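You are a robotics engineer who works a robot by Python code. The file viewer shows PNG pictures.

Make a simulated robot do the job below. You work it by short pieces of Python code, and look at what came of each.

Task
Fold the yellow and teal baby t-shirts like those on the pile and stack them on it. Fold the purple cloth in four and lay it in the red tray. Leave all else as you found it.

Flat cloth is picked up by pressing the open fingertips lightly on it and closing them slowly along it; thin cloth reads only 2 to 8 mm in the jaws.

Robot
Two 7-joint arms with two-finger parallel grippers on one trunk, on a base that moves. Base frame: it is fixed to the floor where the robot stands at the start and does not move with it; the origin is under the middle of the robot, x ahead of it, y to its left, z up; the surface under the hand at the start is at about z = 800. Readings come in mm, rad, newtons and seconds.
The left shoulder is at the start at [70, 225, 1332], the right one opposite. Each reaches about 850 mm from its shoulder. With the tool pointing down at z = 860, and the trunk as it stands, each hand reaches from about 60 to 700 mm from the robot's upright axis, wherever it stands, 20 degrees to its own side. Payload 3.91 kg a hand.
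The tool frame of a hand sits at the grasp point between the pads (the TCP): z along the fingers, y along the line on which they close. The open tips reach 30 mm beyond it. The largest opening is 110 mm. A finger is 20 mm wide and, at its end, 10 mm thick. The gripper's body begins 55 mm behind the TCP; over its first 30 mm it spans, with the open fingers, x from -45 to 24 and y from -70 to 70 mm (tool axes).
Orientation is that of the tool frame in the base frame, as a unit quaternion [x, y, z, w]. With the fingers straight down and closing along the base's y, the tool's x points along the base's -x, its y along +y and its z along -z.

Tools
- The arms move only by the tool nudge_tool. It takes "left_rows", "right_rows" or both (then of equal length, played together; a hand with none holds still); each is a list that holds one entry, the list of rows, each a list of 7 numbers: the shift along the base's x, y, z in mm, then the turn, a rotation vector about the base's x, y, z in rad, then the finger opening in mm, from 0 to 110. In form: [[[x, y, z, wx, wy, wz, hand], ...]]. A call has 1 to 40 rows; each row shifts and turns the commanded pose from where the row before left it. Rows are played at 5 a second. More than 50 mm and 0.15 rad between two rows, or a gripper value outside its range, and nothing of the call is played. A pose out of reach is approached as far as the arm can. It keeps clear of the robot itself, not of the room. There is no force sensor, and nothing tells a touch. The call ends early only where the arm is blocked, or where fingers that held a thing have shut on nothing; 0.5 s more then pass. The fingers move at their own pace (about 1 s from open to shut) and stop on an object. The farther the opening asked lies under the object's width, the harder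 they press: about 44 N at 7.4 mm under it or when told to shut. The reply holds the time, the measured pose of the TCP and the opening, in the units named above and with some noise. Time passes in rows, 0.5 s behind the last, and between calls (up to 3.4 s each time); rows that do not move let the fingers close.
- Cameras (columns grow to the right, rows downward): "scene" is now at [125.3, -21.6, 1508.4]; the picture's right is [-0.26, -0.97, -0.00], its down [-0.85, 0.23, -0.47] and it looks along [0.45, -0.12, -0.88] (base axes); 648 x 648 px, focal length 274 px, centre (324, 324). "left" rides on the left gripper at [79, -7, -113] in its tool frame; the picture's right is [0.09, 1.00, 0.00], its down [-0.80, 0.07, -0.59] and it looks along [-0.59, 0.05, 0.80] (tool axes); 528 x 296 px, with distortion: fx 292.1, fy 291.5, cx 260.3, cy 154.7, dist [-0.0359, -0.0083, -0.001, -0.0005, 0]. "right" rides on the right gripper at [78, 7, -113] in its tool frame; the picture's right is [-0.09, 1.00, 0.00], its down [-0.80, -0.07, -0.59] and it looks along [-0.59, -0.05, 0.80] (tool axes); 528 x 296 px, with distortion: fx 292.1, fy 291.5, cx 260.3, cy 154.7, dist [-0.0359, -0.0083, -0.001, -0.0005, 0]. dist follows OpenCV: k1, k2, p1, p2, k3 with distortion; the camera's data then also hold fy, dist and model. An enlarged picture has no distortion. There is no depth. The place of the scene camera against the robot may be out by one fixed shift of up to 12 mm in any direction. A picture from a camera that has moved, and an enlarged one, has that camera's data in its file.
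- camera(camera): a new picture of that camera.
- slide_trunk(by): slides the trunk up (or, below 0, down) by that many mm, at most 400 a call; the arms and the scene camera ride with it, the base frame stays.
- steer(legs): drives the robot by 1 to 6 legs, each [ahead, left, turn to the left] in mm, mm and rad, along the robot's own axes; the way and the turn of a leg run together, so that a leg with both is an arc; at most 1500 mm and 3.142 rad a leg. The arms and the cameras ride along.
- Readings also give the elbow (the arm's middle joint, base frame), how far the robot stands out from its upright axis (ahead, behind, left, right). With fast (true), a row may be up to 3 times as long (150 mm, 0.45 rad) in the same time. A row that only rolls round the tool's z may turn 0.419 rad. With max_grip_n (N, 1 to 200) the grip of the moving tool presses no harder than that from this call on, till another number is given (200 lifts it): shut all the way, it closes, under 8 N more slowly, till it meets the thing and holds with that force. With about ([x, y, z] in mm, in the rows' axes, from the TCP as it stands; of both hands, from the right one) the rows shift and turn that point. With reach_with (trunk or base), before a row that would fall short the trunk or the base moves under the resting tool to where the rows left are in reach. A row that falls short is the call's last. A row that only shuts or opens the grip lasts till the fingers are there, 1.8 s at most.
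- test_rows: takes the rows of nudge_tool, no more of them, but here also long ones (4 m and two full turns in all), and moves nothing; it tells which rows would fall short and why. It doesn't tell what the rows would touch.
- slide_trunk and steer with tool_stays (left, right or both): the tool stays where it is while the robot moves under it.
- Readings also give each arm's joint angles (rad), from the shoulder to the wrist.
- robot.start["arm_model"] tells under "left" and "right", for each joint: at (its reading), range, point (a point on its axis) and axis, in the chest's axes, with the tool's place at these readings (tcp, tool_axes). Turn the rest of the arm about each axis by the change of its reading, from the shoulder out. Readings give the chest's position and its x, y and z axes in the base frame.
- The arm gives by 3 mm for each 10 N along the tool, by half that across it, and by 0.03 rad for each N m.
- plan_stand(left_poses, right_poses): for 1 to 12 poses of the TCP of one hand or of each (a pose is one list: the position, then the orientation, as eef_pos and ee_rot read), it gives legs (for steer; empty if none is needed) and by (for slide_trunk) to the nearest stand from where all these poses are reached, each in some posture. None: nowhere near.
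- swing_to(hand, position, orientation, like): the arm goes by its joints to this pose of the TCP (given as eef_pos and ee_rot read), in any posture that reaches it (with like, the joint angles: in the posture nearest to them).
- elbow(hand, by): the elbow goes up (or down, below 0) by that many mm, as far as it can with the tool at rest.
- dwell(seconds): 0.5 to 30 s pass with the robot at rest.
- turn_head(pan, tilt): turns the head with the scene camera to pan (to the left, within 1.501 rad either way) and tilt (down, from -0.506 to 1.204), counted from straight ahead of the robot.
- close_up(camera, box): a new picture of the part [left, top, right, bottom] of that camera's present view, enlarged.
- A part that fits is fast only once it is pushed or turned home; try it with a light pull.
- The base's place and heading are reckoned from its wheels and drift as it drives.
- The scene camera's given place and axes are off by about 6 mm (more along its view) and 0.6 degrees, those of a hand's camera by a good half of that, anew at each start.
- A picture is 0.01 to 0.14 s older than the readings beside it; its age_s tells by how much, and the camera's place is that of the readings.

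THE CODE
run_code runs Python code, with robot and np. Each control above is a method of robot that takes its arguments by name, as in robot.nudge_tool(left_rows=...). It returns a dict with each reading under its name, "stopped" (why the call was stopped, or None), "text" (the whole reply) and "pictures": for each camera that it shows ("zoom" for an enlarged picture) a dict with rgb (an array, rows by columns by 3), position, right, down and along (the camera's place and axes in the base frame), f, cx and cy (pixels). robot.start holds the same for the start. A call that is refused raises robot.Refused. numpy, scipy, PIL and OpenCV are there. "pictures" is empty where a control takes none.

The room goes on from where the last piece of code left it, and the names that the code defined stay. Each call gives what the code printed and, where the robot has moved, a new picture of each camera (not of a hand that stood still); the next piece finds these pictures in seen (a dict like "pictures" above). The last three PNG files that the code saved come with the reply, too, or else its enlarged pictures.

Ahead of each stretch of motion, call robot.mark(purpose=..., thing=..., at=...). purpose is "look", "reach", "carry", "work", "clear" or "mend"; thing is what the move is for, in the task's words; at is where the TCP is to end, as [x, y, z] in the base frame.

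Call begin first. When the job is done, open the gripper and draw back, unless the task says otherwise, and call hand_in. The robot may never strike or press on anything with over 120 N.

Request:
begin()

```text
The code runs in /workdir/runs/start0.
time: 0.0
left_eef_pos: [443.5, -13.1, 983.6]
left_ee_rot: [-0.001, 1.0, 0.001, 0.0]
left_finger_gap: 109.9
left_joint angles: [0.258, -0.113, -0.604, 1.705, 0.131, -1.983, 0.492]
left_elbow: [162.0, 180.0, 1050.0]
right_eef_pos: [342.9, -282.0, 1027.9]
right_ee_rot: [0.0, 1.0, 0.0, 0.0]
right_finger_gap: 109.9
right_joint angles: [-0.71, 2.143, 0.389, 2.311, -0.995, 0.058, 2.637]
right_elbow: [194.0, -473.0, 1448.0]
trunk travel left (down, up): [-827.0, 113.0]
robot x, y, heading: [-1.5, 0.7, -0.003]
stands out: [490.0, 260.0, 280.0, 560.0]
chest position: [4.3, -2.2, 1332.1]
chest axes: [[1.0, 0.0, -0.0032], [0.0, 1.0, 0.0017], [0.0032, -0.0017, 1.0]]
head pan, tilt: [-0.265, 1.079]
at 0 s; pictures: scene, right, left
```

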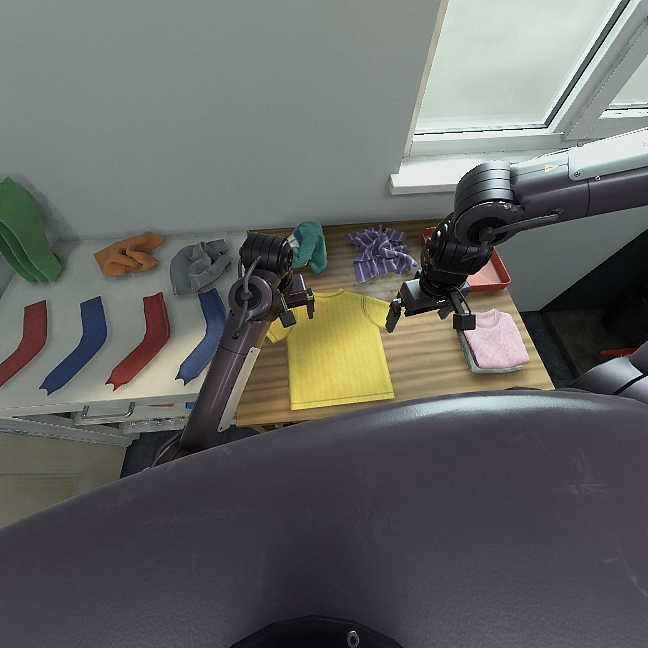

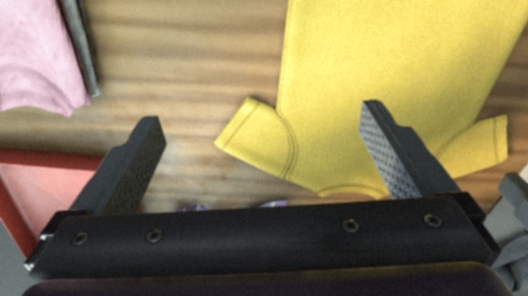

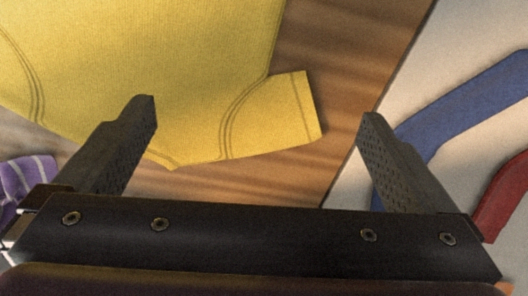

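```python
print(robot.start.keys())
for k,v in robot.start['pictures'].items():
    print(k,{a:(b if a!='rgb' else b.shape) for a,b in v.items()})
from PIL import Image
def save(p,name): Image.fromarray(p['rgb']).save(name)
r=robot.close_up(camera='scene',box=[220,190,560,450]); save(r['pictures']['zoom'],'a.png'); print({a:(b if a!='rgb' else b.shape) for a,b in r['pictures']['zoom'].items()})
r=robot.close_up(camera='scene',box=[440,285,548,393]); save(r['pictures']['zoom'],'b.png'); zp=r['pictures']['zoom']
r=robot.close_up(camera='scene',box=[280,190,430,310]); save(r['pictures']['zoom'],'c.png'); zc=r['pictures']['zoom']
print(robot.start['arm_model'])
```

```text
dict_keys(['stopped', 'text', 'time', 'left_eef_pos', 'left_ee_rot', 'left_finger_gap', 'left_joint angles', 'left_elbow', 'right_eef_pos', 'right_ee_rot', 'right_finger_gap', 'right_joint angles', 'right_elbow', 'trunk travel left (down, up)', 'robot x, y, heading', 'stands out', 'chest position', 'chest axes', 'head pan, tilt', 'pictures', 'arm_model'])
scene {'position': array([ 125.3,  -21.6, 1508.4]), 'right': array([-2.615e-01, -9.652e-01, -8.000e-04]), 'down': array([-0.8522,  0.2312, -0.4693]), 'along': array([ 0.4531, -0.122 , -0.8831]), 'f': 274.4, 'cx': 324.0, 'cy': 324.0, 'age_s': 0.057, 'rgb': (648, 648, 3)}
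right {'position': array([ 264.7, -274.7, 1142. ]), 'right': array([0.0876, 0.9962, 0.0019]), 'down': array([ 0.801 , -0.0716,  0.5944]), 'along': array([ 0.5923, -0.0505, -0.8042]), 'f': 292.1, 'cx': 260.3, 'cy': 154.7, 'fy': 291.5, 'dist': array([-0.0359, -0.0083, -0.001 , -0.0005,  0.    ]), 'model': 'radial', 'age_s': 0.054, 'rgb': (296, 528, 3)}
left {'position': array([ 364.9,  -19.9, 1095.3]), 'right': array([-0.0888,  0.9961,  0.0029]), 'down': array([0.8006, 0.0697, 0.5952]), 'along': array([ 0.5926,  0.0552, -0.8036]), 'f': 292.1, 'cx': 260.3, 'cy': 154.7, 'fy': 291.5, 'dist': array([-0.0359, -0.0083, -0.001 , -0.0005,  0.    ]), 'model': 'radial', 'age_s': 0.047, 'rgb': (296, 528, 3)}
{'position': array([ 125.3,  -21.6, 1508.4]), 'right': array([-2.615e-01, -9.652e-01, -8.000e-04]), 'down': array([-0.8522,  0.2312, -0.4693]), 'along': array([ 0.4531, -0.122 , -0.8831]), 'f': 522.9, 'cx': 198.2, 'cy': 331.6, 'age_s': 0.057, 'rgb': (648, 648, 3)}
{'left': {'at': [0.25779, -0.11432, -0.60319, 1.70571, 0.1309, -1.98234, 0.49201], 'range': [[-1.15192, 2.96706], [-0.40143, 2.56563], [-2.56563, 2.56563], [0.03491, 2.51327], [-1.46608, 1.46608], [-2.00713, 2.00713], [-3.00197, 3.00197]], 'point': [[65.7, 157.2, 0.1], [65.7, 227.2, 0.0], [88.8, 216.8, -86.3], [158.2, 181.3, -282.3], [375.5, 22.9, -185.9], [436.0, -9.5, -155.5], [436.3, -9.6, -210.5]], 'axis': [[0.0, -1.0, 0.0017], [0.9661, 0.0004, 0.258], [-0.2563, 0.1156, 0.9597], [-0.5723, -0.8183, -0.0543], [-0.3588, 0.1903, 0.9138], [-0.4711, -0.8821, -0.0013], [-0.0064, 0.002, 1.0]], 'slides': [False, False, False, False, False, False, False], 'tcp': [437.2, -9.8, -345.5], 'tool_axes': [[-1.0, -0.0015, -0.0064], [-0.0015, 1.0, -0.002], [0.0064, -0.002, -1.0]]}, 'right': {'at': [-0.70983, 2.14379, 0.38886, 2.31082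, -0.99414, 0.05725, 2.63684], 'range': [[-1.15192, 2.96706], [-0.40143, 2.56563], [-2.56563, 2.56563], [0.03491, 2.51327], [-1.46608, 1.46608], [-2.00713, 2.00713], [-3.00197, 3.00197]], 'point': [[65.7, -152.8, 0.7], [65.7, -222.8, 0.8], [97.4, -298.4, 38.0], [189.5, -470.6, 117.7], [331.0, -275.7, -36.1], [335.2, -278.0, -110.9], [335.5, -278.2, -165.9]], 'axis': [[0.0, -1.0, 0.0017], [-0.7605, 0.0011, 0.6493], [0.352, -0.8396, 0.4137], [0.2166, 0.503, 0.8367], [0.8739, -0.4819, 0.0635], [0.4828, 0.8757, 0.0002], [0.0056, -0.0029, -1.0]], 'slides': [False, False, False, False, False, False, False], 'tcp': [336.2, -278.6, -300.9], 'tool_axes': [[-1.0, -0.0008, -0.0056], [-0.0008, 1.0, -0.0029], [0.0056, -0.0029, -1.0]]}}
at 0 s; pictures: a.png, b.png, c.png
```

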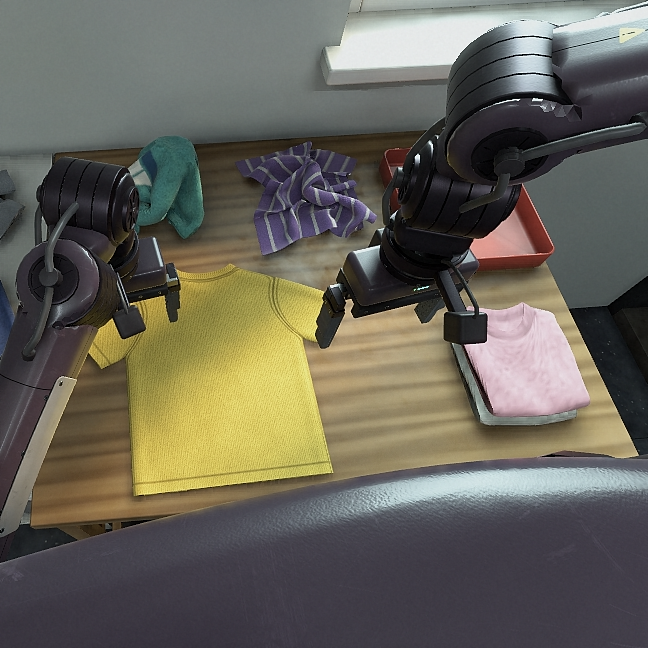

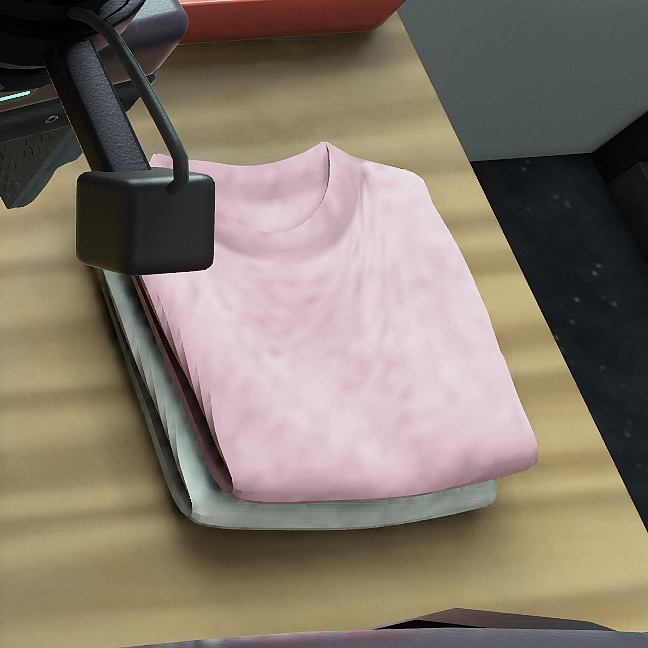

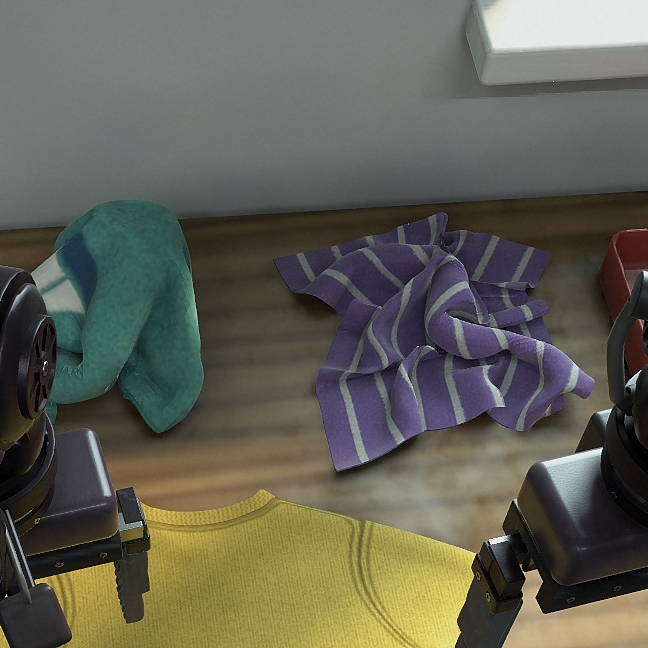

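```python
import cv2
from PIL import Image, ImageDraw
from scipy.spatial.transform import Rotation as R
np.set_printoptions(precision=1,suppress=True,linewidth=160)
def ray(p,u,v):
    if 'dist' in p and p.get('dist') is not None:
        K=np.array([[p['f'],0,p['cx']],[0,p.get('fy',p['f']),p['cy']],[0,0,1.]])
        x,y=cv2.undistortPoints(np.array([[[u,v]]],float),K,np.array(p['dist'],float))[0,0]
    else:
        x=(u-p['cx'])/p['f']; y=(v-p['cy'])/p['f']
    d=np.array(p['along'])+x*np.array(p['right'])+y*np.array(p['down'])
    return np.array(p['position'],float),d/np.linalg.norm(d)
def onz(p,u,v,z=800):
    o,d=ray(p,u,v); return o+d*(z-o[2])/d[2]
def proj(p,P):
    P=np.asarray(P,float); q=P-np.array(p['position'])
    z=q@np.array(p['along']); z=np.where(z>1,z,np.nan)
    x=q@np.array(p['right'])/z; y=q@np.array(p['down'])/z
    if 'dist' in p and p.get('dist') is not None:
        k1,k2,p1,p2,k3=p['dist']; r2=x*x+y*y
        r2=np.where(r2<2.0,r2,np.nan)
        f=1+k1*r2+k2*r2*r2
        x,y=x*f+2*p1*x*y+p2*(r2+2*x*x), y*f+p1*(r2+2*y*y)+2*p2*x*y
    return np.stack([x*p['f']+p['cx'],y*p.get('fy',p['f'])+p['cy']],-1)
def tri(*obs):
    A=np.zeros((3,3));b=np.zeros(3);rs=[]
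    for p,u,v in obs:
        o,d=ray(p,u,v);M=np.eye(3)-np.outer(d,d);A+=M;b+=M@o;rs.append((o,M))
    X=np.linalg.solve(A,b)
    return X,[round(float(np.linalg.norm(M@(X-o))),1) for o,M in rs]
def ortho(p,name,x0=150,x1=800,y0=-650,y1=200,z=800,s=1.3,grid=50,pts=None):
    xs=x1-np.arange(int((x1-x0)*s))/s; ys=y1-np.arange(int((y1-y0)*s))/s
    X,Y=np.meshgrid(xs,ys,indexing='ij')
    uv=np.nan_to_num(proj(p,np.stack([X,Y,np.full_like(X,z)],-1)),nan=-10).astype(np.float32)
    im=cv2.remap(np.ascontiguousarray(p['rgb']),uv[...,0],uv[...,1],cv2.INTER_CUBIC)
    I=Image.fromarray(im);d=ImageDraw.Draw(I,'RGBA')
    if grid:
      for x in range(int(np.ceil(x0/grid))*grid,int(x1)+1,grid):
        d.line([(0,(x1-x)*s),(I.width,(x1-x)*s)],fill=(255,255,255,60)); d.text((2,(x1-x)*s),str(x),fill=(255,60,60,255))
      for y in range(int(np.ceil(y0/grid))*grid,int(y1)+1,grid):
        d.line([((y1-y)*s,0),((y1-y)*s,I.height)],fill=(255,255,255,60)); d.text(((y1-y)*s+2,2),str(y),fill=(255,60,60,255))
    for q in (pts or []):
        u,v=(y1-q[1])*s,(x1-q[0])*s; d.ellipse([u-3,v-3,u+3,v+3],outline=(255,0,0,255))
    if name: I.save(name)
    return im
def zoom(cam,box,name=None):
    p=robot.close_up(camera=cam,box=[int(b) for b in box])['pictures']['zoom']
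    if name: save(p,name)
    return p
S0=robot.start['pictures']
za=zoom('scene',[220,190,560,450])
ortho(za,'a.png')
for n,p in [('r',S0['right']),('l',S0['left'])]:
    Image.fromarray(p['rgb']).resize((1056,592),Image.BICUBIC).save(n+'.png')
```

```text
at 0 s; pictures: a.png, r.png, l.png
```

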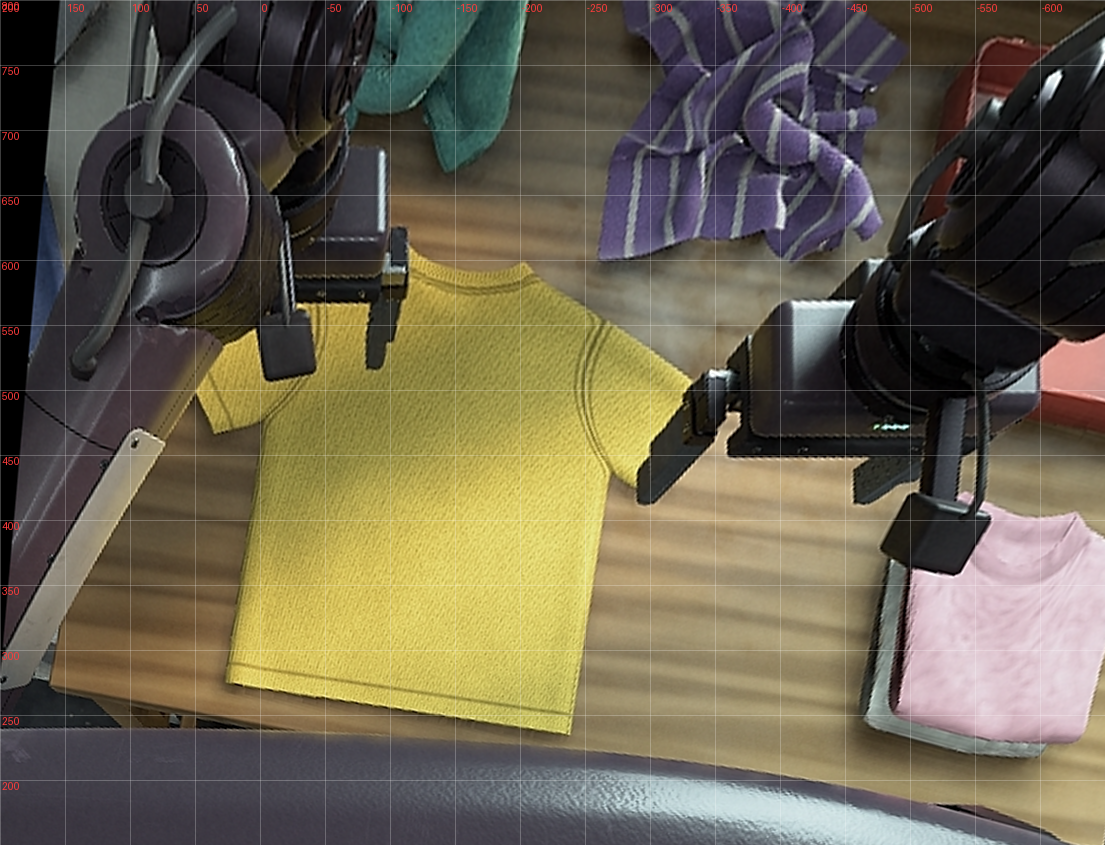

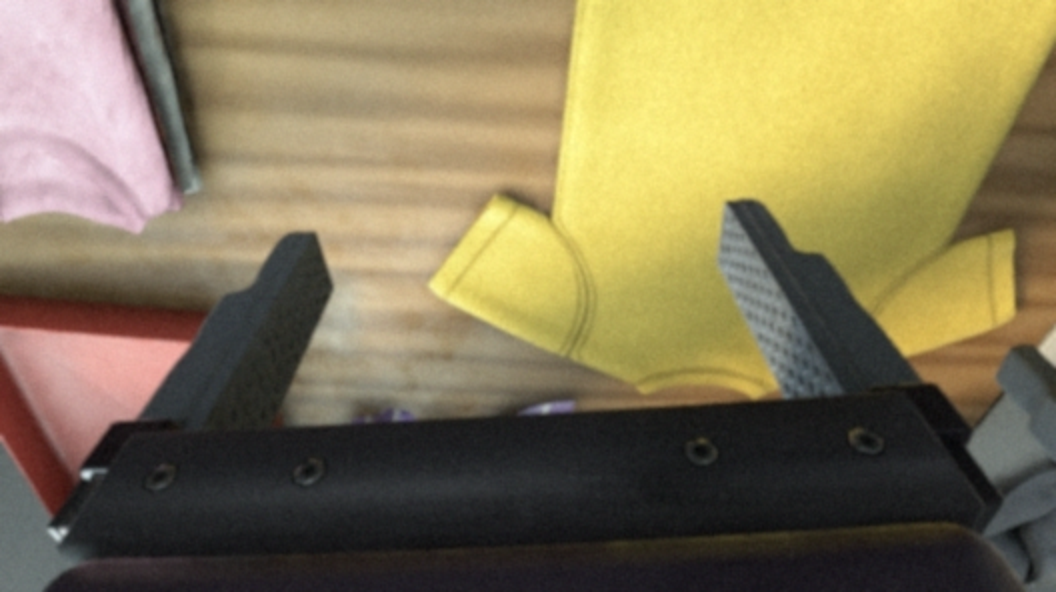

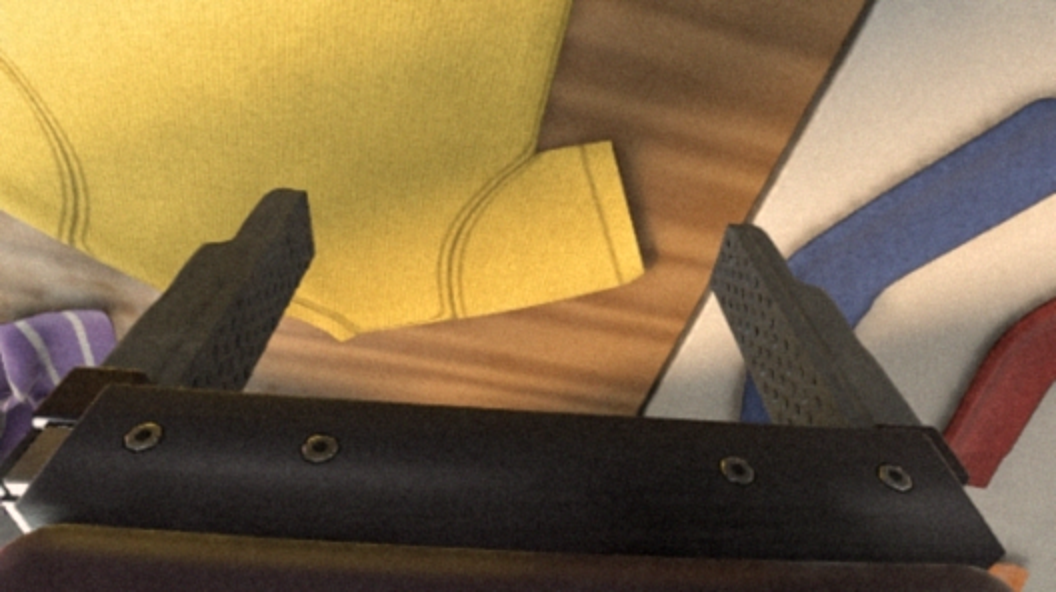

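```python
l=S0['left'];r=S0['right']
print('left cuff low',tri((l,611/2,141/2),(r,1013/2,229/2)), tri((l,611/2,141/2),(r,1013/2,229/2),(za,104,369)), onz(za,104,369))
print('left cuff up',tri((l,644/2,273/2),(r,1014/2,316/2)))
print('collar R',tri((r,640/2,392/2),(za,234,264)))
print('collar L',tri((r,757/2,399/2),(l,341/2,341/2)))
print('purple corner',tri((r,575/2,401/2),(l,105/2,312/2),(za,263,255)))
print('R shoulder',tri((r,570/2,358/2),(l,74/2,247/2),(za,276,278)))
for n,p,u,v in [('lcl',l,611,141),('lcl',r,1013,229),('lcu',l,644,273),('lcu',r,1014,316),('rcl',r,499,194),('rcu',r,429,287),('rap',r,552,220),('lap',l,535,153),('lap',r,948,247)]:
    print(n,onz(p,u/2,v/2))
print('pink collar', tri((r,137/2,233/2),(zp,160,153)))
ortho(S0['scene'],'a.png',x0=100,x1=1000,y0=-850,y1=350,s=1)
ortho(r,'b.png');ortho(l,'c.png')
```

```text
left cuff low (array([468.6,  34.5, 811.5]), [2.8, 2.8]) (array([464.7,  32.1, 813.1]), [2.8, 5.2, 5.8]) [464.8  31.3 800. ]
left cuff up (array([547.1,  69.4, 807.6]), [2.5, 2.5])
collar R (array([ 589.3, -207.9,  814.7]), [3.9, 3.9])
collar L (array([ 614.7, -113.1,  808. ]), [2.2, 2.2])
purple corner (array([ 599.1, -258.9,  809.6]), [4.1, 1.8, 4.8])
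R shoulder (array([ 551.6, -262.4,  810.2]), [4.7, 2.9, 6.3])
lcl [469.9  37.5 800. ]
lcl [478.7  45.  800. ]
lcu [549.   72.1 800. ]
lcu [556.7  77.7 800. ]
rcl [ 424.3 -301.8  800. ]
rcu [ 491.1 -359.   800. ]
rap [ 445.8 -269.3  800. ]
lap [479.9  -1.2 800. ]
lap [489.6   2.9 800. ]
pink collar (array([ 377. , -463.5,  907.7]), [1.8, 1.8])
at 0 s; pictures: a.png, b.png, c.png
```

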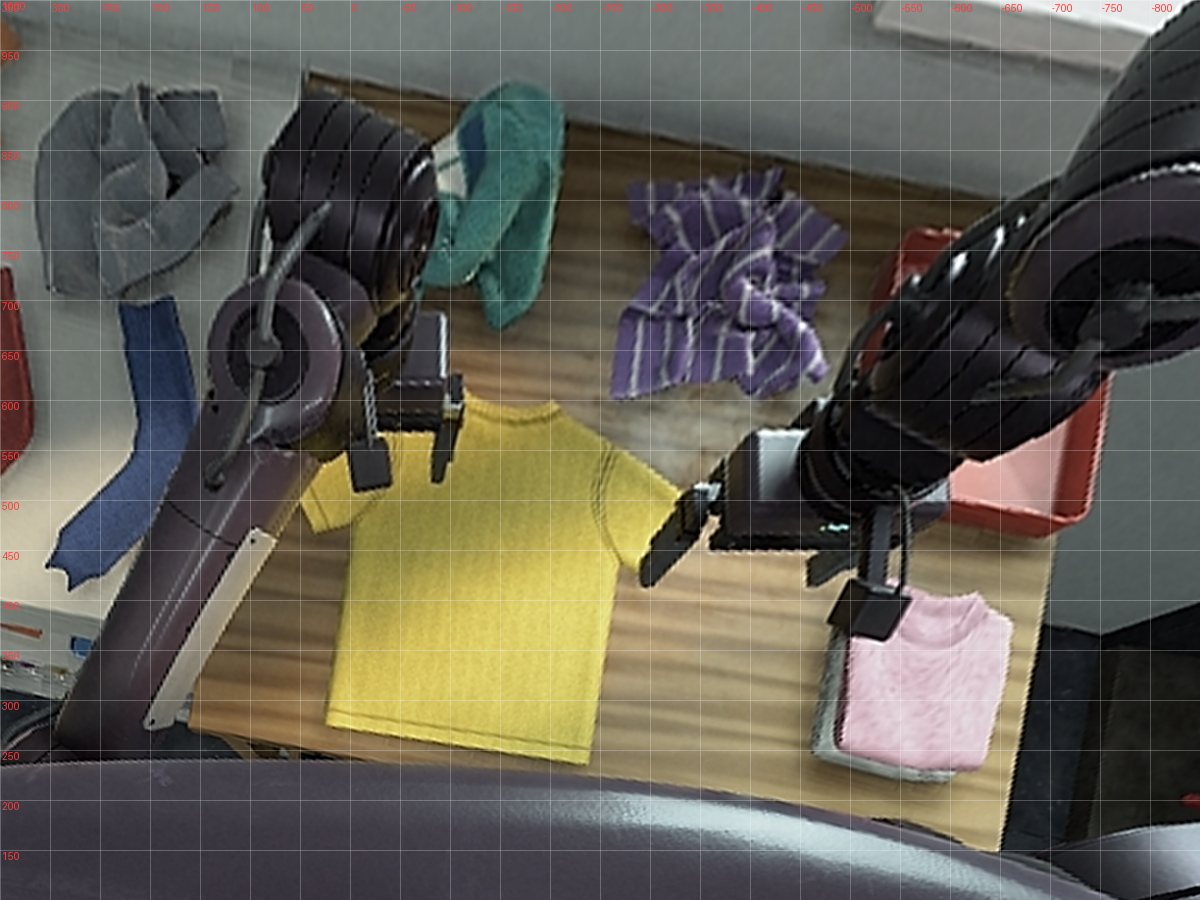

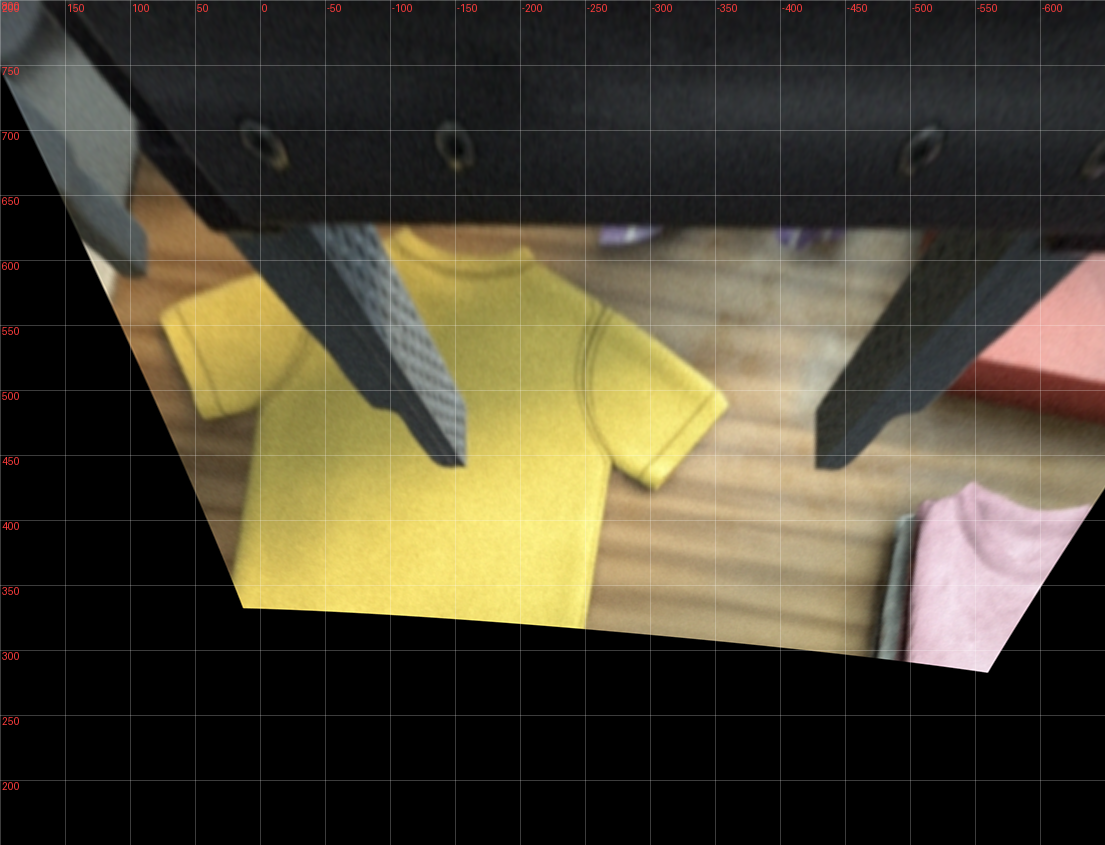

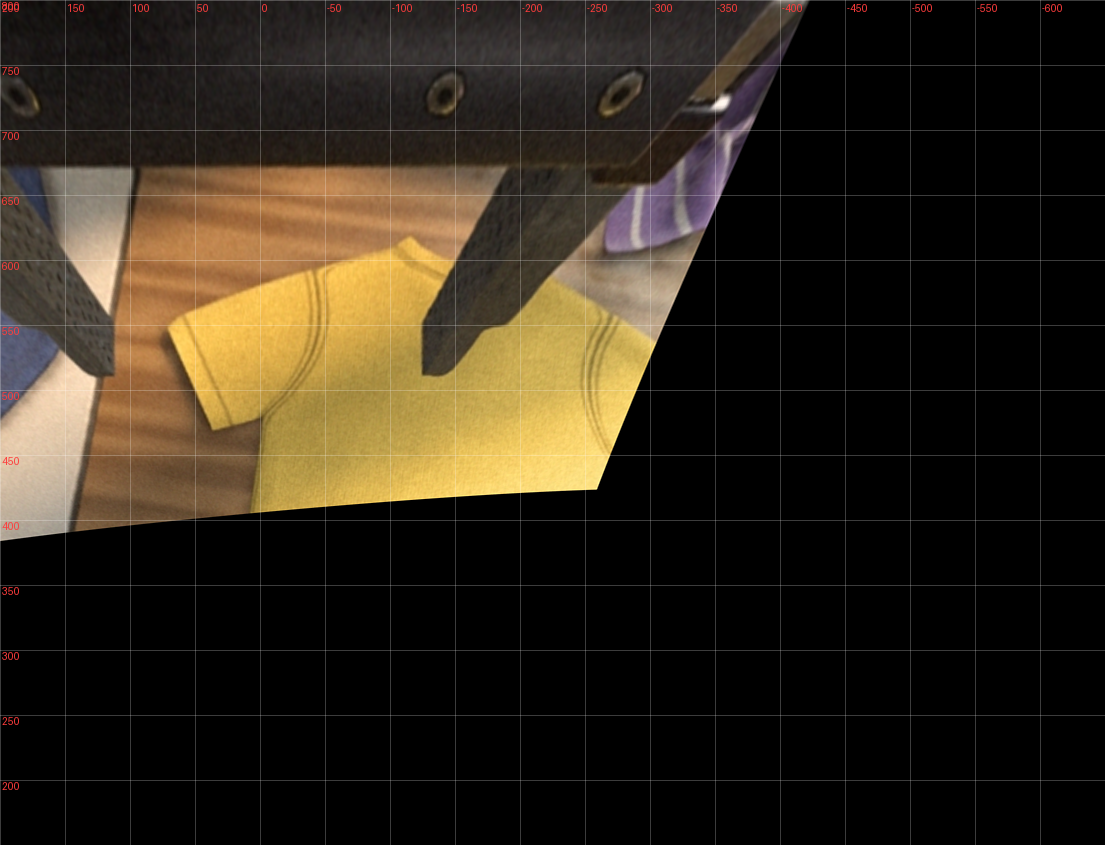

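```python
zr=zoom('right',[0,0,140,140],'a.png')
zoom('scene',[455,335,509,389],'b.png')
for z in (800,820,840):
    print(z,[onz(zp,u,v,z)[:2] for u,v in [(235,497),(538,462),(420,178),(327,143),(190,520),(497,505)]])
zy=zoom('scene',[310,275,375,340],'c.png')
```

```text
800 [array([ 250.3, -487.9]), array([ 229.1, -629. ]), array([ 374.2, -661.8]), array([ 404.2, -628.3]), array([ 245.9, -463. ]), array([ 216.2, -599.1])]
820 [array([ 246.7, -474.7]), array([ 226.2, -611.9]), array([ 367.1, -643.7]), array([ 396.4, -611.2]), array([ 242.5, -450.5]), array([ 213.6, -582.8])]
840 [array([ 243.2, -461.5]), array([ 223.3, -594.7]), array([ 360.1, -625.7]), array([ 388.5, -594.1]), array([ 239.1, -438. ]), array([ 211.1, -566.5])]
at 0 s; pictures: a.png, b.png, c.png
```

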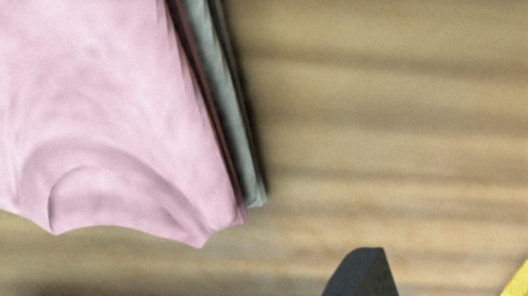

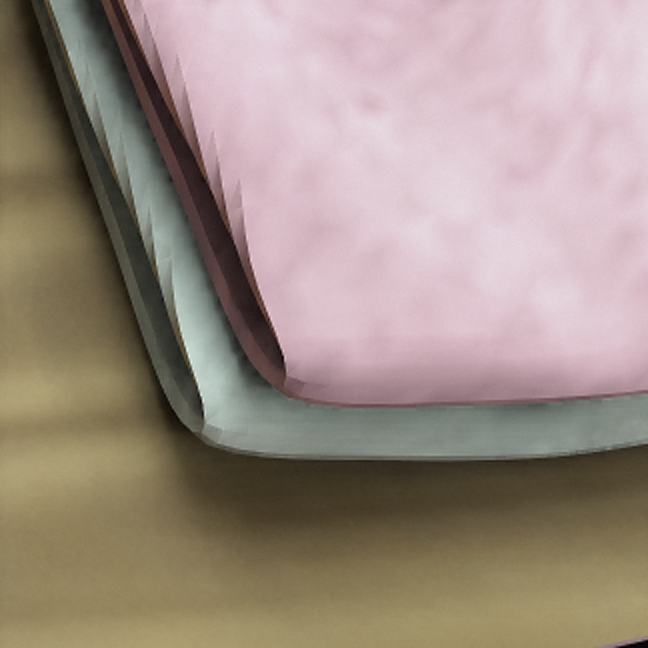

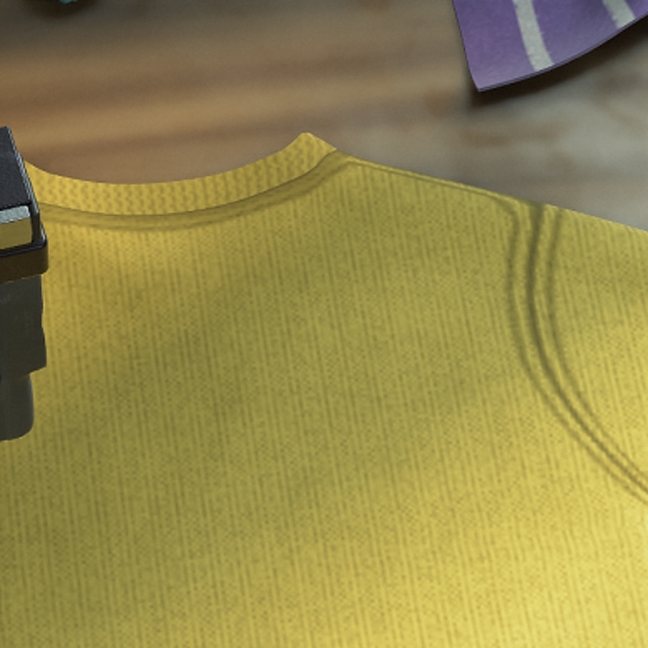

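```python
X,e=tri((zr,52,236),(zp,327,143));print(X,e)
z=X[2]
print([onz(zr,u,v,z) for u,v in [(52,236),(201,248),(243,222)]])
A=-0.148
U=np.array([np.cos(A),np.sin(A),0]);V=np.array([-np.sin(A),np.cos(A),0]);Z=np.array([0,0,1.])
MT=np.stack([U,V,Z],1)
def T2B(p): return MT@np.array(p,float)
def B2T(p): return MT.T@np.array(p,float)
print('pile',[B2T(onz(zp,u,v,z)) for u,v in [(235,497),(538,462),(420,178),(327,143)]])
print('pile r',[B2T(onz(zr,u,v,z)) for u,v in [(52,236),(201,248),(243,222)]])
for n,u,v in [('hemL',134,495),('hemR',333,473),('collarR',234,264),('cuffLlow',104,369),('armpitR',303,337),('shoulderR',276,278)]:
    print(n,B2T(onz(za,u,v,808)))
for n,p,u,v in [('lcl',l,611,141),('lcl',r,1013,229),('lcu',l,644,273),('lcu',r,1014,316),('rcl',r,499,194),('rcu',r,429,287),('rap',r,552,220),('lap',l,535,153),('lap',r,948,247),('colR',r,640,392),('colL',r,757,399),('colL',l,341,341)]:
    print(n,B2T(onz(p,u/2,v/2,808)))
print(robot.test_rows(left_rows=[[[0,0,-150,0,0,0,40]]])['text'])
```

```text
[ 387.4 -584.7  851. ] [3.1, 3.1]
[array([ 390.7, -584.9,  851. ]), array([ 405.4, -506. ,  851. ]), array([ 391.9, -475.3,  851. ])]
pile [array([ 305.6, -413.8,  851. ]), array([ 305.6, -546.2,  851. ]), array([ 443.2, -556.5,  851. ]), array([ 466.2, -521.6,  851. ])]
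pile r [array([ 472.7, -520.9,  851. ]), array([ 475.5, -440.7,  851. ]), array([ 457.7, -412.3,  851. ])]
hemL [267.5  65.3 808. ]
hemR [ 265.1 -198.4  808. ]
collarR [ 613.8 -118.   808. ]
cuffLlow [451.4  98.3 808. ]
armpitR [ 469.2 -201.5  808. ]
shoulderR [ 578.9 -180.8  808. ]
lcl [456.6 104.5 808. ]
lcl [463. 107. 808.]
lcu [527.8 149.  808. ]
lcu [533.6 149.8 808. ]
rcl [ 460.4 -235.9  808. ]
rcu [ 533.2 -281.5  808. ]
rap [ 476.5 -201.4  808. ]
lap [471.8  68.6 808. ]
lap [479.6  67.9 808. ]
colR [ 625.  -117.2  808. ]
colL [627.8 -20.4 808. ]
colL [621.7 -20.8 808. ]
every row is in reach
at 0 s; pictures: scene
```

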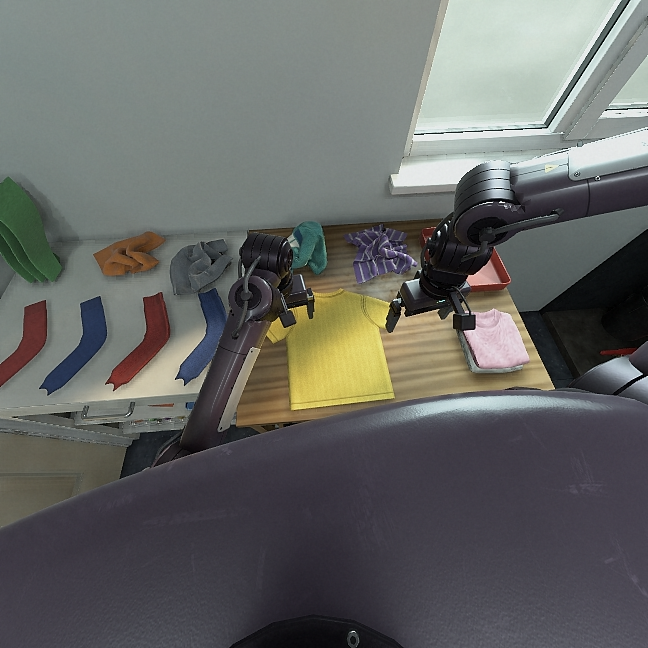

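```python
from scipy.spatial.transform import Slerp
R0=R.from_quat([0,1,0,0]); RT=R.from_matrix(MT)
def ori(yaw=0,tu=0,tv=0):
    """table-frame orientation; yaw deg about z; tu: fingers lean toward +u (deg), tv: fingers lean toward +v (deg)"""
    t=R.from_rotvec(np.radians([tv,-tu,0]))
    return t*R.from_rotvec([0,0,np.radians(yaw)])*R0
def tipw(u,v,z,yaw=0,tu=0,tv=0,g=None):
    """waypoint given by fingertip centre in table frame -> (tcp base, rot base, gap)"""
    o=ori(yaw,tu,tv); p=np.array([u,v,z],float)-30*o.apply([0,0,1])
    return (T2B(p),RT*o,g)
last=robot.start
CMD={h:(np.array(last[h+'_eef_pos'],float),R.from_quat(last[h+'_ee_rot']),110.) for h in ('left','right')}
def rowsfrom(c,ws):
    rows=[];p,q,g=c
    for w in ws:
        g=g if w[2] is None else w[2]
        rows.append([*map(float,w[0]-p),*map(float,(w[1]*q.inv()).as_rotvec()),float(g)]);p,q=w[0],w[1]
    return rows,(p,q,g)
def emu(ws,stand):
    """as if robot stood at table-frame (u,v) squared to table -> poses for the present stand"""
    x,y,h=last['robot x, y, heading'];Rh=R.from_rotvec([0,0,h])
    return [(Rh.apply(B2T(p)-np.array([stand[0],stand[1],0]))+[x,y,0],Rh*RT.inv()*q,g) for p,q,g in ws]
def test(L=None,Rr=None):
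    kw={}
    if L: kw['left_rows']=[rowsfrom(CMD['left'],L)[0]]
    if Rr: kw['right_rows']=[rowsfrom(CMD['right'],Rr)[0]]
    return robot.test_rows(**kw)['text']
st=(0,-68)
cuff=[tipw(500,115,850,31,g=30),tipw(500,115,805,31),tipw(500,5,890,0,0,10),tipw(500,-100,820,-31,0,30)]
hem=[tipw(285,48,850,45,g=30),tipw(285,48,805,45),tipw(285,5,840,0,0,10),tipw(285,-30,820,-45,0,30)]
print(test(emu(cuff,st),emu(hem,st)))
print(test(emu(hem,st),emu(cuff,st)))
```

```text
left hand would fall short: row 4 (row 4: the arm would meet the robot's body; short by 41.0 mm and 0.192 rad; no clear posture reaches the last pose from here; it does with the base 0.0 mm ahead and -100.0 to the left and the trunk moved by -150.0; it does with the tool turned by [-0.14, -0.192, -0.105] rad about the base axes; with reach_with the robot looks for a place from which the rows are in reach)
right hand would fall short: row 1, 2, 3, 4 (row 1: joint 1, 2 at its end (1 is at the shoulder); short by 291.0 mm and 0.524 rad; another posture of the arm reaches the last pose; with reach_with the robot looks for a place from which the rows are in reach)
left hand would fall short: row 4 (row 4: the arm would meet the robot's body; short by 16.0 mm and 0.262 rad; another posture of the arm reaches the last pose; with reach_with the robot looks for a place from which the rows are in reach)
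right hand would fall short: row 1, 2, 3, 4 (row 1: joint 1, 2 at its end (1 is at the shoulder); short by 374.0 mm and 0.401 rad; another posture of the arm reaches the last pose; with reach_with the robot looks for a place from which the rows are in reach)
at 0 s; pictures: scene
```

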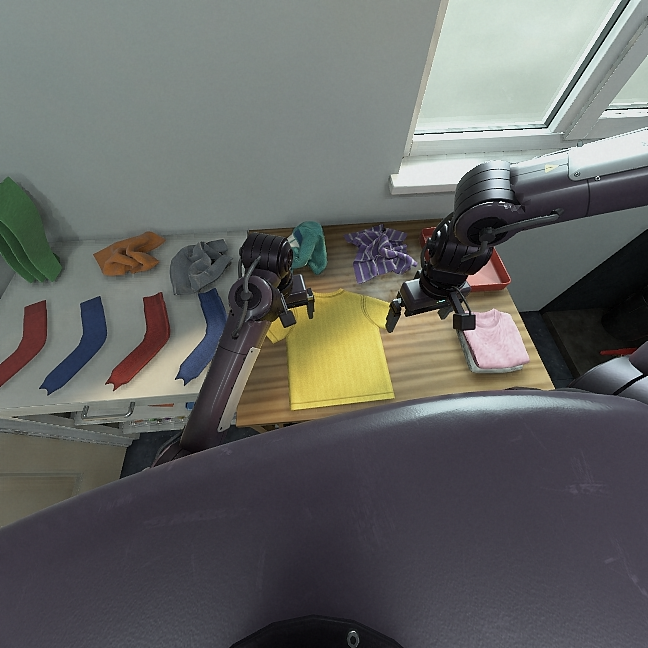

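```python
from scipy.optimize import least_squares
AM=robot.start['arm_model']
def rod(a,t):
    K=np.array([[0,-a[2],a[1]],[a[2],0,-a[0]],[-a[1],a[0],0]]);return np.eye(3)+np.sin(t)*K+(1-np.cos(t))*K@K
AMn={h:dict(at=np.array(m['at']),pt=np.array(m['point']),ax=np.array(m['axis'])/np.linalg.norm(m['axis'],axis=1)[:,None],tcp=np.array(m['tcp']),ta=np.array(m['tool_axes']).T,rg=np.array(m['range'])) for h,m in AM.items()}
def fk(h,q):
    m=AMn[h];Rm=np.eye(3);t=np.zeros(3);P=[];Ax=[]
    for i in range(7):
        P.append(Rm@m['pt'][i]+t);Ax.append(Rm@m['ax'][i])
        Ri=rod(m['ax'][i],q[i]-m['at'][i]);t=t+Rm@(m['pt'][i]-Ri@m['pt'][i]);Rm=Rm@Ri
    return Rm@m['tcp']+t,Rm@m['ta'],np.array(P),np.array(Ax)
def ik(h,p,Rm,q0,w=3.0):
    m=AMn[h];lo,hi=m['rg'].T;q0=np.clip(q0,lo+.031,hi-.031)
    def f(q):
        a,b,_,_=fk(h,q);return np.r_[a-p,200*R.from_matrix(b@Rm.T).as_rotvec(),w*(q-q0)]
    s=least_squares(f,q0,bounds=(lo+.03,hi-.03),max_nfev=60)
    return s.x,np.linalg.norm(s.fun[:6])
def tochest(w,stand,cz=1332):
    return B2T(w[0])-np.array([stand[0]+5,stand[1],cz]),(RT.inv()*w[1]).as_matrix()
def sols(h,w,stand,cz=1332,n=25):
    p,Rm=tochest(w,stand,cz);lo,hi=AMn[h]['rg'].T;out=[];rs=np.random.RandomState(0)
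    for i in range(n):
        q,e=ik(h,p,Rm,lo+(hi-lo)*rs.rand(7),0.5)
        if e<2: out.append((q,fk(h,q)[2][3]+[0,0,cz]))
    out.sort(key=lambda a:a[1][2]);return out
for h,w in [('right',hem[1]),('right',hem[3]),('right',cuff[1]),('left',cuff[1]),('left',cuff[3])]:
    print(h,B2T(w[0]))
    for q,e in sols(h,w,st,n=14): print('   ',np.round(q,2).tolist(),e)
```

```text
right [285.  48. 835.]
    [0.03, -0.06, -0.98, 1.53, -0.11, -1.6, 0.31] [  87.6 -188.3 1034.9]
    [0.04, -0.08, -0.91, 1.5, -0.49, -1.6, 0.61] [  91.8 -183.1 1035.9]
    [0.09, -0.13, -0.83, 1.43, -0.95, -1.59, 1.0] [ 106.1 -169.7 1039.6]
    [0.13, -0.16, -0.81, 1.37, -1.19, -1.58, 1.23] [ 119.4 -161.2 1043.5]
    [0.07, -0.27, -1.14, 1.29, 1.44, -1.53, -1.06] [  94.8 -125.  1050. ]
right [285. -45. 846.]
    [-0.43, -0.27, -0.08, 1.83, -1.06, -1.28, 1.79] [ -36.9 -142.9 1061.7]
    [-0.5, -0.37, -0.06, 1.86, -0.86, -1.34, 1.51] [ -50.1 -115.  1077.1]
    [-0.5, -0.37, -0.06, 1.86, -0.84, -1.34, 1.48] [ -51.  -113.2 1078.3]
    [1.03, 0.59, -1.95, 1.9, -0.5, -0.38, -2.97] [ 285.3 -374.  1193.9]
    [1.03, 0.59, -1.95, 1.9, -0.5, -0.38, -2.97] [ 285.3 -374.  1193.9]
    [1.03, 0.59, -1.95, 1.9, -0.5, -0.38, -2.97] [ 285.3 -374.  1193.9]
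    [1.03, 0.59, -1.95, 1.9, -0.5, -0.38, -2.97] [ 285.3 -374.  1193.9]
    [1.14, 0.54, -2.09, 1.9, -0.42, -0.35, -2.89] [ 304.4 -362.1 1214.5]
right [500. 115. 835.]
left [500. 115. 835.]
    [0.17, -0.01, -0.07, 1.41, -0.2, -1.58, 0.81] [ 138.1  221.6 1040.3]
    [0.18, -0.02, -0.16, 1.4, 0.3, -1.58, 0.4] [ 139.1  216.7 1040.7]
    [0.24, -0.06, -0.23, 1.31, 0.88, -1.56, -0.1] [ 157.9  203.8 1046.9]
    [0.32, 0.05, 0.01, 1.22, -1.18, -1.52, 1.7] [ 180.5  243.4 1054.7]
left [ 500. -115.  846.]
at 0 s; pictures: none, as the robot has not moved
```

```python
def tb(h,w,stand,cz,n=16):
    s=sols(h,w,stand,cz,n)
    print(h,B2T(w[0]),len(s))
    for i in sorted(set([0,len(s)//2,len(s)-1])) if s else []: print('   ',np.round(s[i][0],2).tolist(),s[i][1])
cuff[3]=tipw(500,-100,820,-31,0,20);hem[3]=tipw(285,-30,820,-45,0,20)
for cz in (1230,1160):
  print('cz',cz)
  for h,w in [('right',hem[1]),('right',hem[3]),('left',cuff[1]),('left',cuff[3]),('right',cuff[1]),('right',cuff[3]),('left',hem[1]),('left',hem[3])]:
    tb(h,w,st,cz)
```

```text
cz 1230
right [285.  48. 835.] 3
    [0.0, -0.13, -0.92, 1.77, -0.24, -1.88, 0.37] [  80.  -168.1  935.5]
    [-0.02, -0.15, -0.88, 1.76, -0.35, -1.89, 0.43] [  74.4 -162.   936.5]
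    [-0.11, -0.31, -0.69, 1.7, -0.9, -1.96, 0.77] [  52.1 -120.4  948.5]
right [285.  -40.3 848.2] 7
    [-0.38, -0.04, -0.66, 2.16, 0.32, -1.69, 1.06] [ -28.5 -199.2  946.3]
    [0.7, 0.46, -1.22, 2.06, -1.44, -0.65, -2.64] [ 250.5 -340.8 1025.1]
    [1.21, 0.49, -1.74, 2.11, -1.05, -0.43, -2.48] [ 321.1 -346.6 1131.6]
left [500. 115. 835.] 6
    [0.2, -0.03, -0.08, 1.66, -0.06, -1.86, 0.68] [146.1 215.6 940.6]
    [0.27, -0.21, 0.22, 1.59, -0.85, -1.93, 1.19] [163.5 167.2 952.2]
    [1.87, 0.38, -2.52, 1.6, -0.73, 0.25, -2.97] [ 340.9  327.2 1297.9]
left [ 500.  -110.3  848.2] 4
    [0.58, -0.25, -0.69, 1.11, -0.22, -1.95, 0.35] [236.6 140.5 998.4]
    [0.62, -0.21, -0.86, 1.11, 0.25, -1.95, -0.0] [ 245.3  149.1 1002. ]
    [0.58, -0.32, -0.51, 1.04, -0.68, -1.98, 0.71] [ 236.4  123.4 1005.4]
right [500. 115. 835.] 0
right [ 500.  -110.3  848.2] 7
    [0.2, -0.35, -0.05, 1.6, 0.09, -1.79, 0.57] [ 141.5 -120.3  958.5]
    [1.67, 0.42, -2.19, 1.56, -0.67, 0.24, -2.97] [ 346.4 -329.  1249.1]
    [1.67, 0.42, -2.19, 1.56, -0.67, 0.24, -2.97] [ 346.4 -329.  1249.1]
left [285.  48. 835.] 5
    [-0.43, 0.15, -0.39, 2.28, -0.12, -1.83, 1.31] [-39.6 264.5 950.9]
    [-0.47, -0.04, -0.23, 2.27, -0.53, -1.86, 1.49] [-52.  209.3 954. ]
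    [1.32, 0.65, -1.85, 2.2, -1.33, -0.41, -2.4] [ 306.7  394.1 1163.7]
left [285.  -40.3 848.2] 0
cz 1160
right [285.  48. 835.] 0
right [285.  -40.3 848.2] 7
    [-0.25, -0.02, -0.72, 2.29, 0.28, -1.9, 1.21] [   6.3 -203.9  866.7]
    [1.08, 0.47, -1.37, 2.2, -1.44, -0.39, -2.33] [ 312.6 -340.4 1035.9]
    [1.41, 0.48, -1.67, 2.23, -1.16, -0.27, -2.26] [ 337.5 -342.7 1114.6]
left [500. 115. 835.] 2
    [2.03, 0.44, -2.47, 1.71, -0.84, 0.33, -2.97] [ 320.6  342.8 1269.5]
    [2.03, 0.44, -2.47, 1.71, -0.84, 0.33, -2.97] [ 320.6  342.8 1269.5]
left [ 500.  -110.3  848.2] 0
right [500. 115. 835.] 0
right [ 500.  -110.3  848.2] 7
    [0.28, -0.3, -0.15, 1.71, 0.25, -1.97, 0.54] [ 163.5 -131.   891.7]
    [1.74, 0.5, -2.03, 1.65, -0.86, 0.27, -2.97] [ 334.8 -351.  1200. ]
    [1.74, 0.5, -2.03, 1.65, -0.86, 0.27, -2.97] [ 334.8 -351.  1200. ]
left [285.  48. 835.] 2
    [1.5, 0.66, -1.77, 2.35, -1.44, -0.2, -2.25] [ 313.4  396.3 1140.1]
    [1.5, 0.66, -1.77, 2.35, -1.44, -0.2, -2.25] [ 313.4  396.3 1140.2]
left [285.  -40.3 848.2] 0
at 0 s; pictures: none, as the robot has not moved
```

```python
import re
def emu2(ws,stand,dz=0):
    return [(p+[0,0,-dz],q,g) for p,q,g in emu(ws,stand)]
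def short(t): 
    return ' | '.join(re.sub(r'; (no clear|another|with reach_with|it does).*','',x) for x in t.split('\n') if 'pictures' not in x)
for su in (0,-40):
  for dz in (0,-50,-100):
    for tl in (0,15):
      cuff=[tipw(500,115,850,31,g=30),tipw(500,115,805,31),tipw(500,5,890,0,0,tl/2),tipw(500,-100,820,-31,0,tl)]
      hemR=[tipw(330,-100,900,-20,g=30),tipw(285,-182,850,-45,g=30),tipw(285,-182,805,-45),tipw(285,-140,840,0,0,-tl/2),tipw(285,-104,820,45,0,-tl)]
      print(su,dz,tl,'CUFF',short(test(emu2(cuff,(su,-68),dz))),'\n     HEM',short(test(emu2(hemR,(su,-68),dz))))
```

```text
0 0 0 CUFF left hand would fall short: row 3, 4 (row 3: the arm would meet the robot's body; short by 22.0 mm and 0.087 rad 
     HEM every row is in reach
0 0 15 CUFF left hand would fall short: row 3, 4 (row 3: the arm would meet the robot's body; short by 10.0 mm and 0.035 rad; the last pose is in reach with the trunk moved by -50.0 mm 
     HEM every row is in reach
0 -50 0 CUFF left hand would fall short: row 3, 4 (row 3: the arm would meet the robot's body; short by 68.0 mm and 0.262 rad 
     HEM left hand would fall short: row 1, 2, 3 (row 1: the arm would meet the robot's body; short by 60.0 mm and 0.192 rad
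0 -50 15 CUFF left hand would fall short: row 3, 4 (row 3: the arm would meet the robot's body; short by 58.0 mm and 0.227 rad 
     HEM left hand would fall short: row 1, 2, 3 (row 1: the arm would meet the robot's body; short by 60.0 mm and 0.192 rad
0 -100 0 CUFF left hand would fall short: row 3, 4 (row 3: the arm would meet the robot's body; short by 103.0 mm and 0.401 rad 
     HEM left hand would fall short: row 1, 2, 3, 4 (row 1: joint 6 at its end (1 is at the shoulder); short by 105.0 mm and 0.297 rad
0 -100 15 CUFF left hand would fall short: row 3, 4 (row 3: the arm would meet the robot's body; short by 71.0 mm and 0.279 rad 
     HEM left hand would fall short: row 1, 2, 3, 4 (row 1: joint 6 at its end (1 is at the shoulder); short by 105.0 mm and 0.297 rad
-40 0 0 CUFF left hand would fall short: row 3, 4 (row 3: the arm would meet the robot's body; short by 10.0 mm and 0.035 rad 
     HEM left hand would fall short: row 2 (row 2: the arm would meet the robot's body; short by 12.0 mm and 0.052 rad
-40 0 15 CUFF left hand would fall short: row 4 (row 4: the arm would meet the robot's body; short by 39.0 mm and 0.175 rad 
     HEM left hand would fall short: row 2 (row 2: the arm would meet the robot's body; short by 12.0 mm and 0.052 rad
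-40 -50 0 CUFF left hand would fall short: row 3, 4 (row 3: the arm would meet the robot's body; short by 67.0 mm and 0.262 rad 
     HEM left hand would fall short: row 1, 2, 3, 4 (row 1: the arm would meet the robot's body; short by 78.0 mm and 0.367 rad
-40 -50 15 CUFF left hand would fall short: row 3, 4 (row 3: the arm would meet the robot's body; short by 46.0 mm and 0.175 rad 
     HEM left hand would fall short: row 1, 2, 3, 4 (row 1: the arm would meet the robot's body; short by 78.0 mm and 0.367 rad
-40 -100 0 CUFF left hand would fall short: row 3, 4 (row 3: the arm would meet the robot's body; short by 91.0 mm and 0.367 rad 
     HEM left hand would fall short: row 1, 2, 3, 4 (row 1: the arm would meet the robot's body; short by 90.0 mm and 0.367 rad
-40 -100 15 CUFF left hand would fall short: row 3, 4 (row 3: the arm would meet the robot's body; short by 69.0 mm and 0.279 rad 
     HEM left hand would fall short: row 1, 2, 3, 4 (row 1: the arm would meet the robot's body; short by 90.0 mm and 0.367 rad
at 0 s; pictures: scene
```

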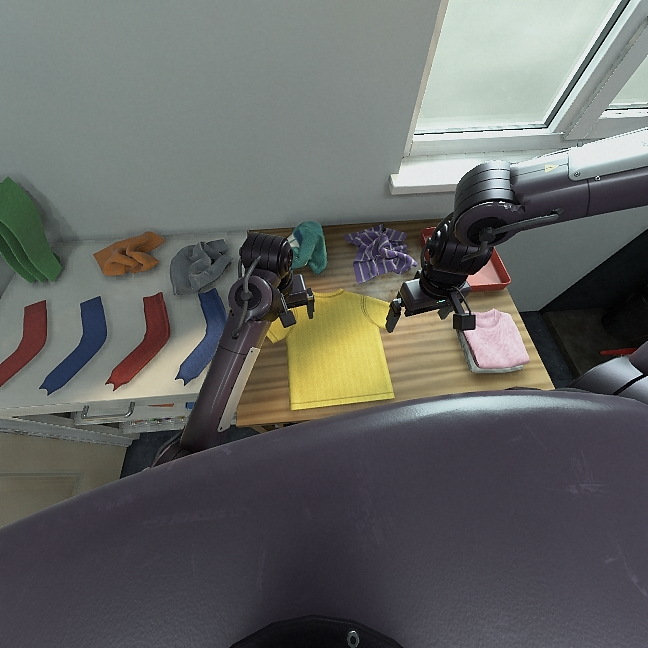

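```python
def family(h,w,stand,cz,n=40):
    s=sols(h,w,stand,cz,n)
    print(h,B2T(w[0]),len(s));lz=-1e9
    for q,e in s:
        if e[2]>lz+45: print('   ',np.round(q,2).tolist(),e);lz=e[2]
cuff=[tipw(500,115,805,180+31),tipw(500,-100,820,180-31,0,20)]
hem=[tipw(285,48,805,180+45),tipw(285,-30,820,180-45,0,20)]
for cz in (1230,):
  for h,w in [('right',hem[0]),('right',hem[1]),('left',cuff[0]),('left',cuff[1])]:
    family(h,w,st,cz)
```

```text
right [285.  48. 835.] 16
    [0.07, -0.08, -1.03, 1.77, 0.08, -1.88, -2.97] [  98.7 -182.1  934.7]
    [1.38, -0.18, -1.86, 1.62, -1.32, -0.2, -0.55] [ 351.6 -151.  1171.5]
    [1.64, -0.28, -2.06, 1.68, -1.05, 0.01, -0.41] [ 349.2 -123.  1240.7]
right [285.  -40.3 848.2] 14
    [-0.42, -0.1, -0.58, 2.16, 0.07, -1.68, -1.94] [ -40.8 -183.9  952.3]
    [0.7, 0.46, -1.22, 2.06, -1.44, -0.65, 0.5] [ 250.5 -340.8 1025.1]
    [1.01, 0.51, -1.54, 2.09, -1.2, -0.51, 0.59] [ 297.2 -351.2 1088.3]
    [1.28, 0.47, -1.81, 2.11, -1.0, -0.4, 0.69] [ 329.  -342.5 1148.5]
    [1.49, 0.4, -2.02, 2.13, -0.82, -0.33, 0.79] [ 347.8 -322.5 1201.2]
left [500. 115. 835.] 15
    [0.2, -0.03, -0.08, 1.66, -0.05, -1.86, -2.46] [146.1 215.8 940.6]
    [1.19, 0.64, -1.44, 1.45, -1.44, -0.29, -0.26] [ 301.9  389.5 1139.4]
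    [1.44, 0.62, -1.81, 1.5, -1.25, -0.09, -0.15] [ 317.4  386.9 1191.4]
    [1.65, 0.55, -2.15, 1.55, -1.04, 0.08, -0.03] [ 330.2  369.4 1241.8]
left [ 500.  -110.3  848.2] 14
    [0.57, -0.27, -0.62, 1.09, -0.41, -1.96, -2.65] [235.5 134.4 999.9]
at 0 s; pictures: none, as the robot has not moved
```

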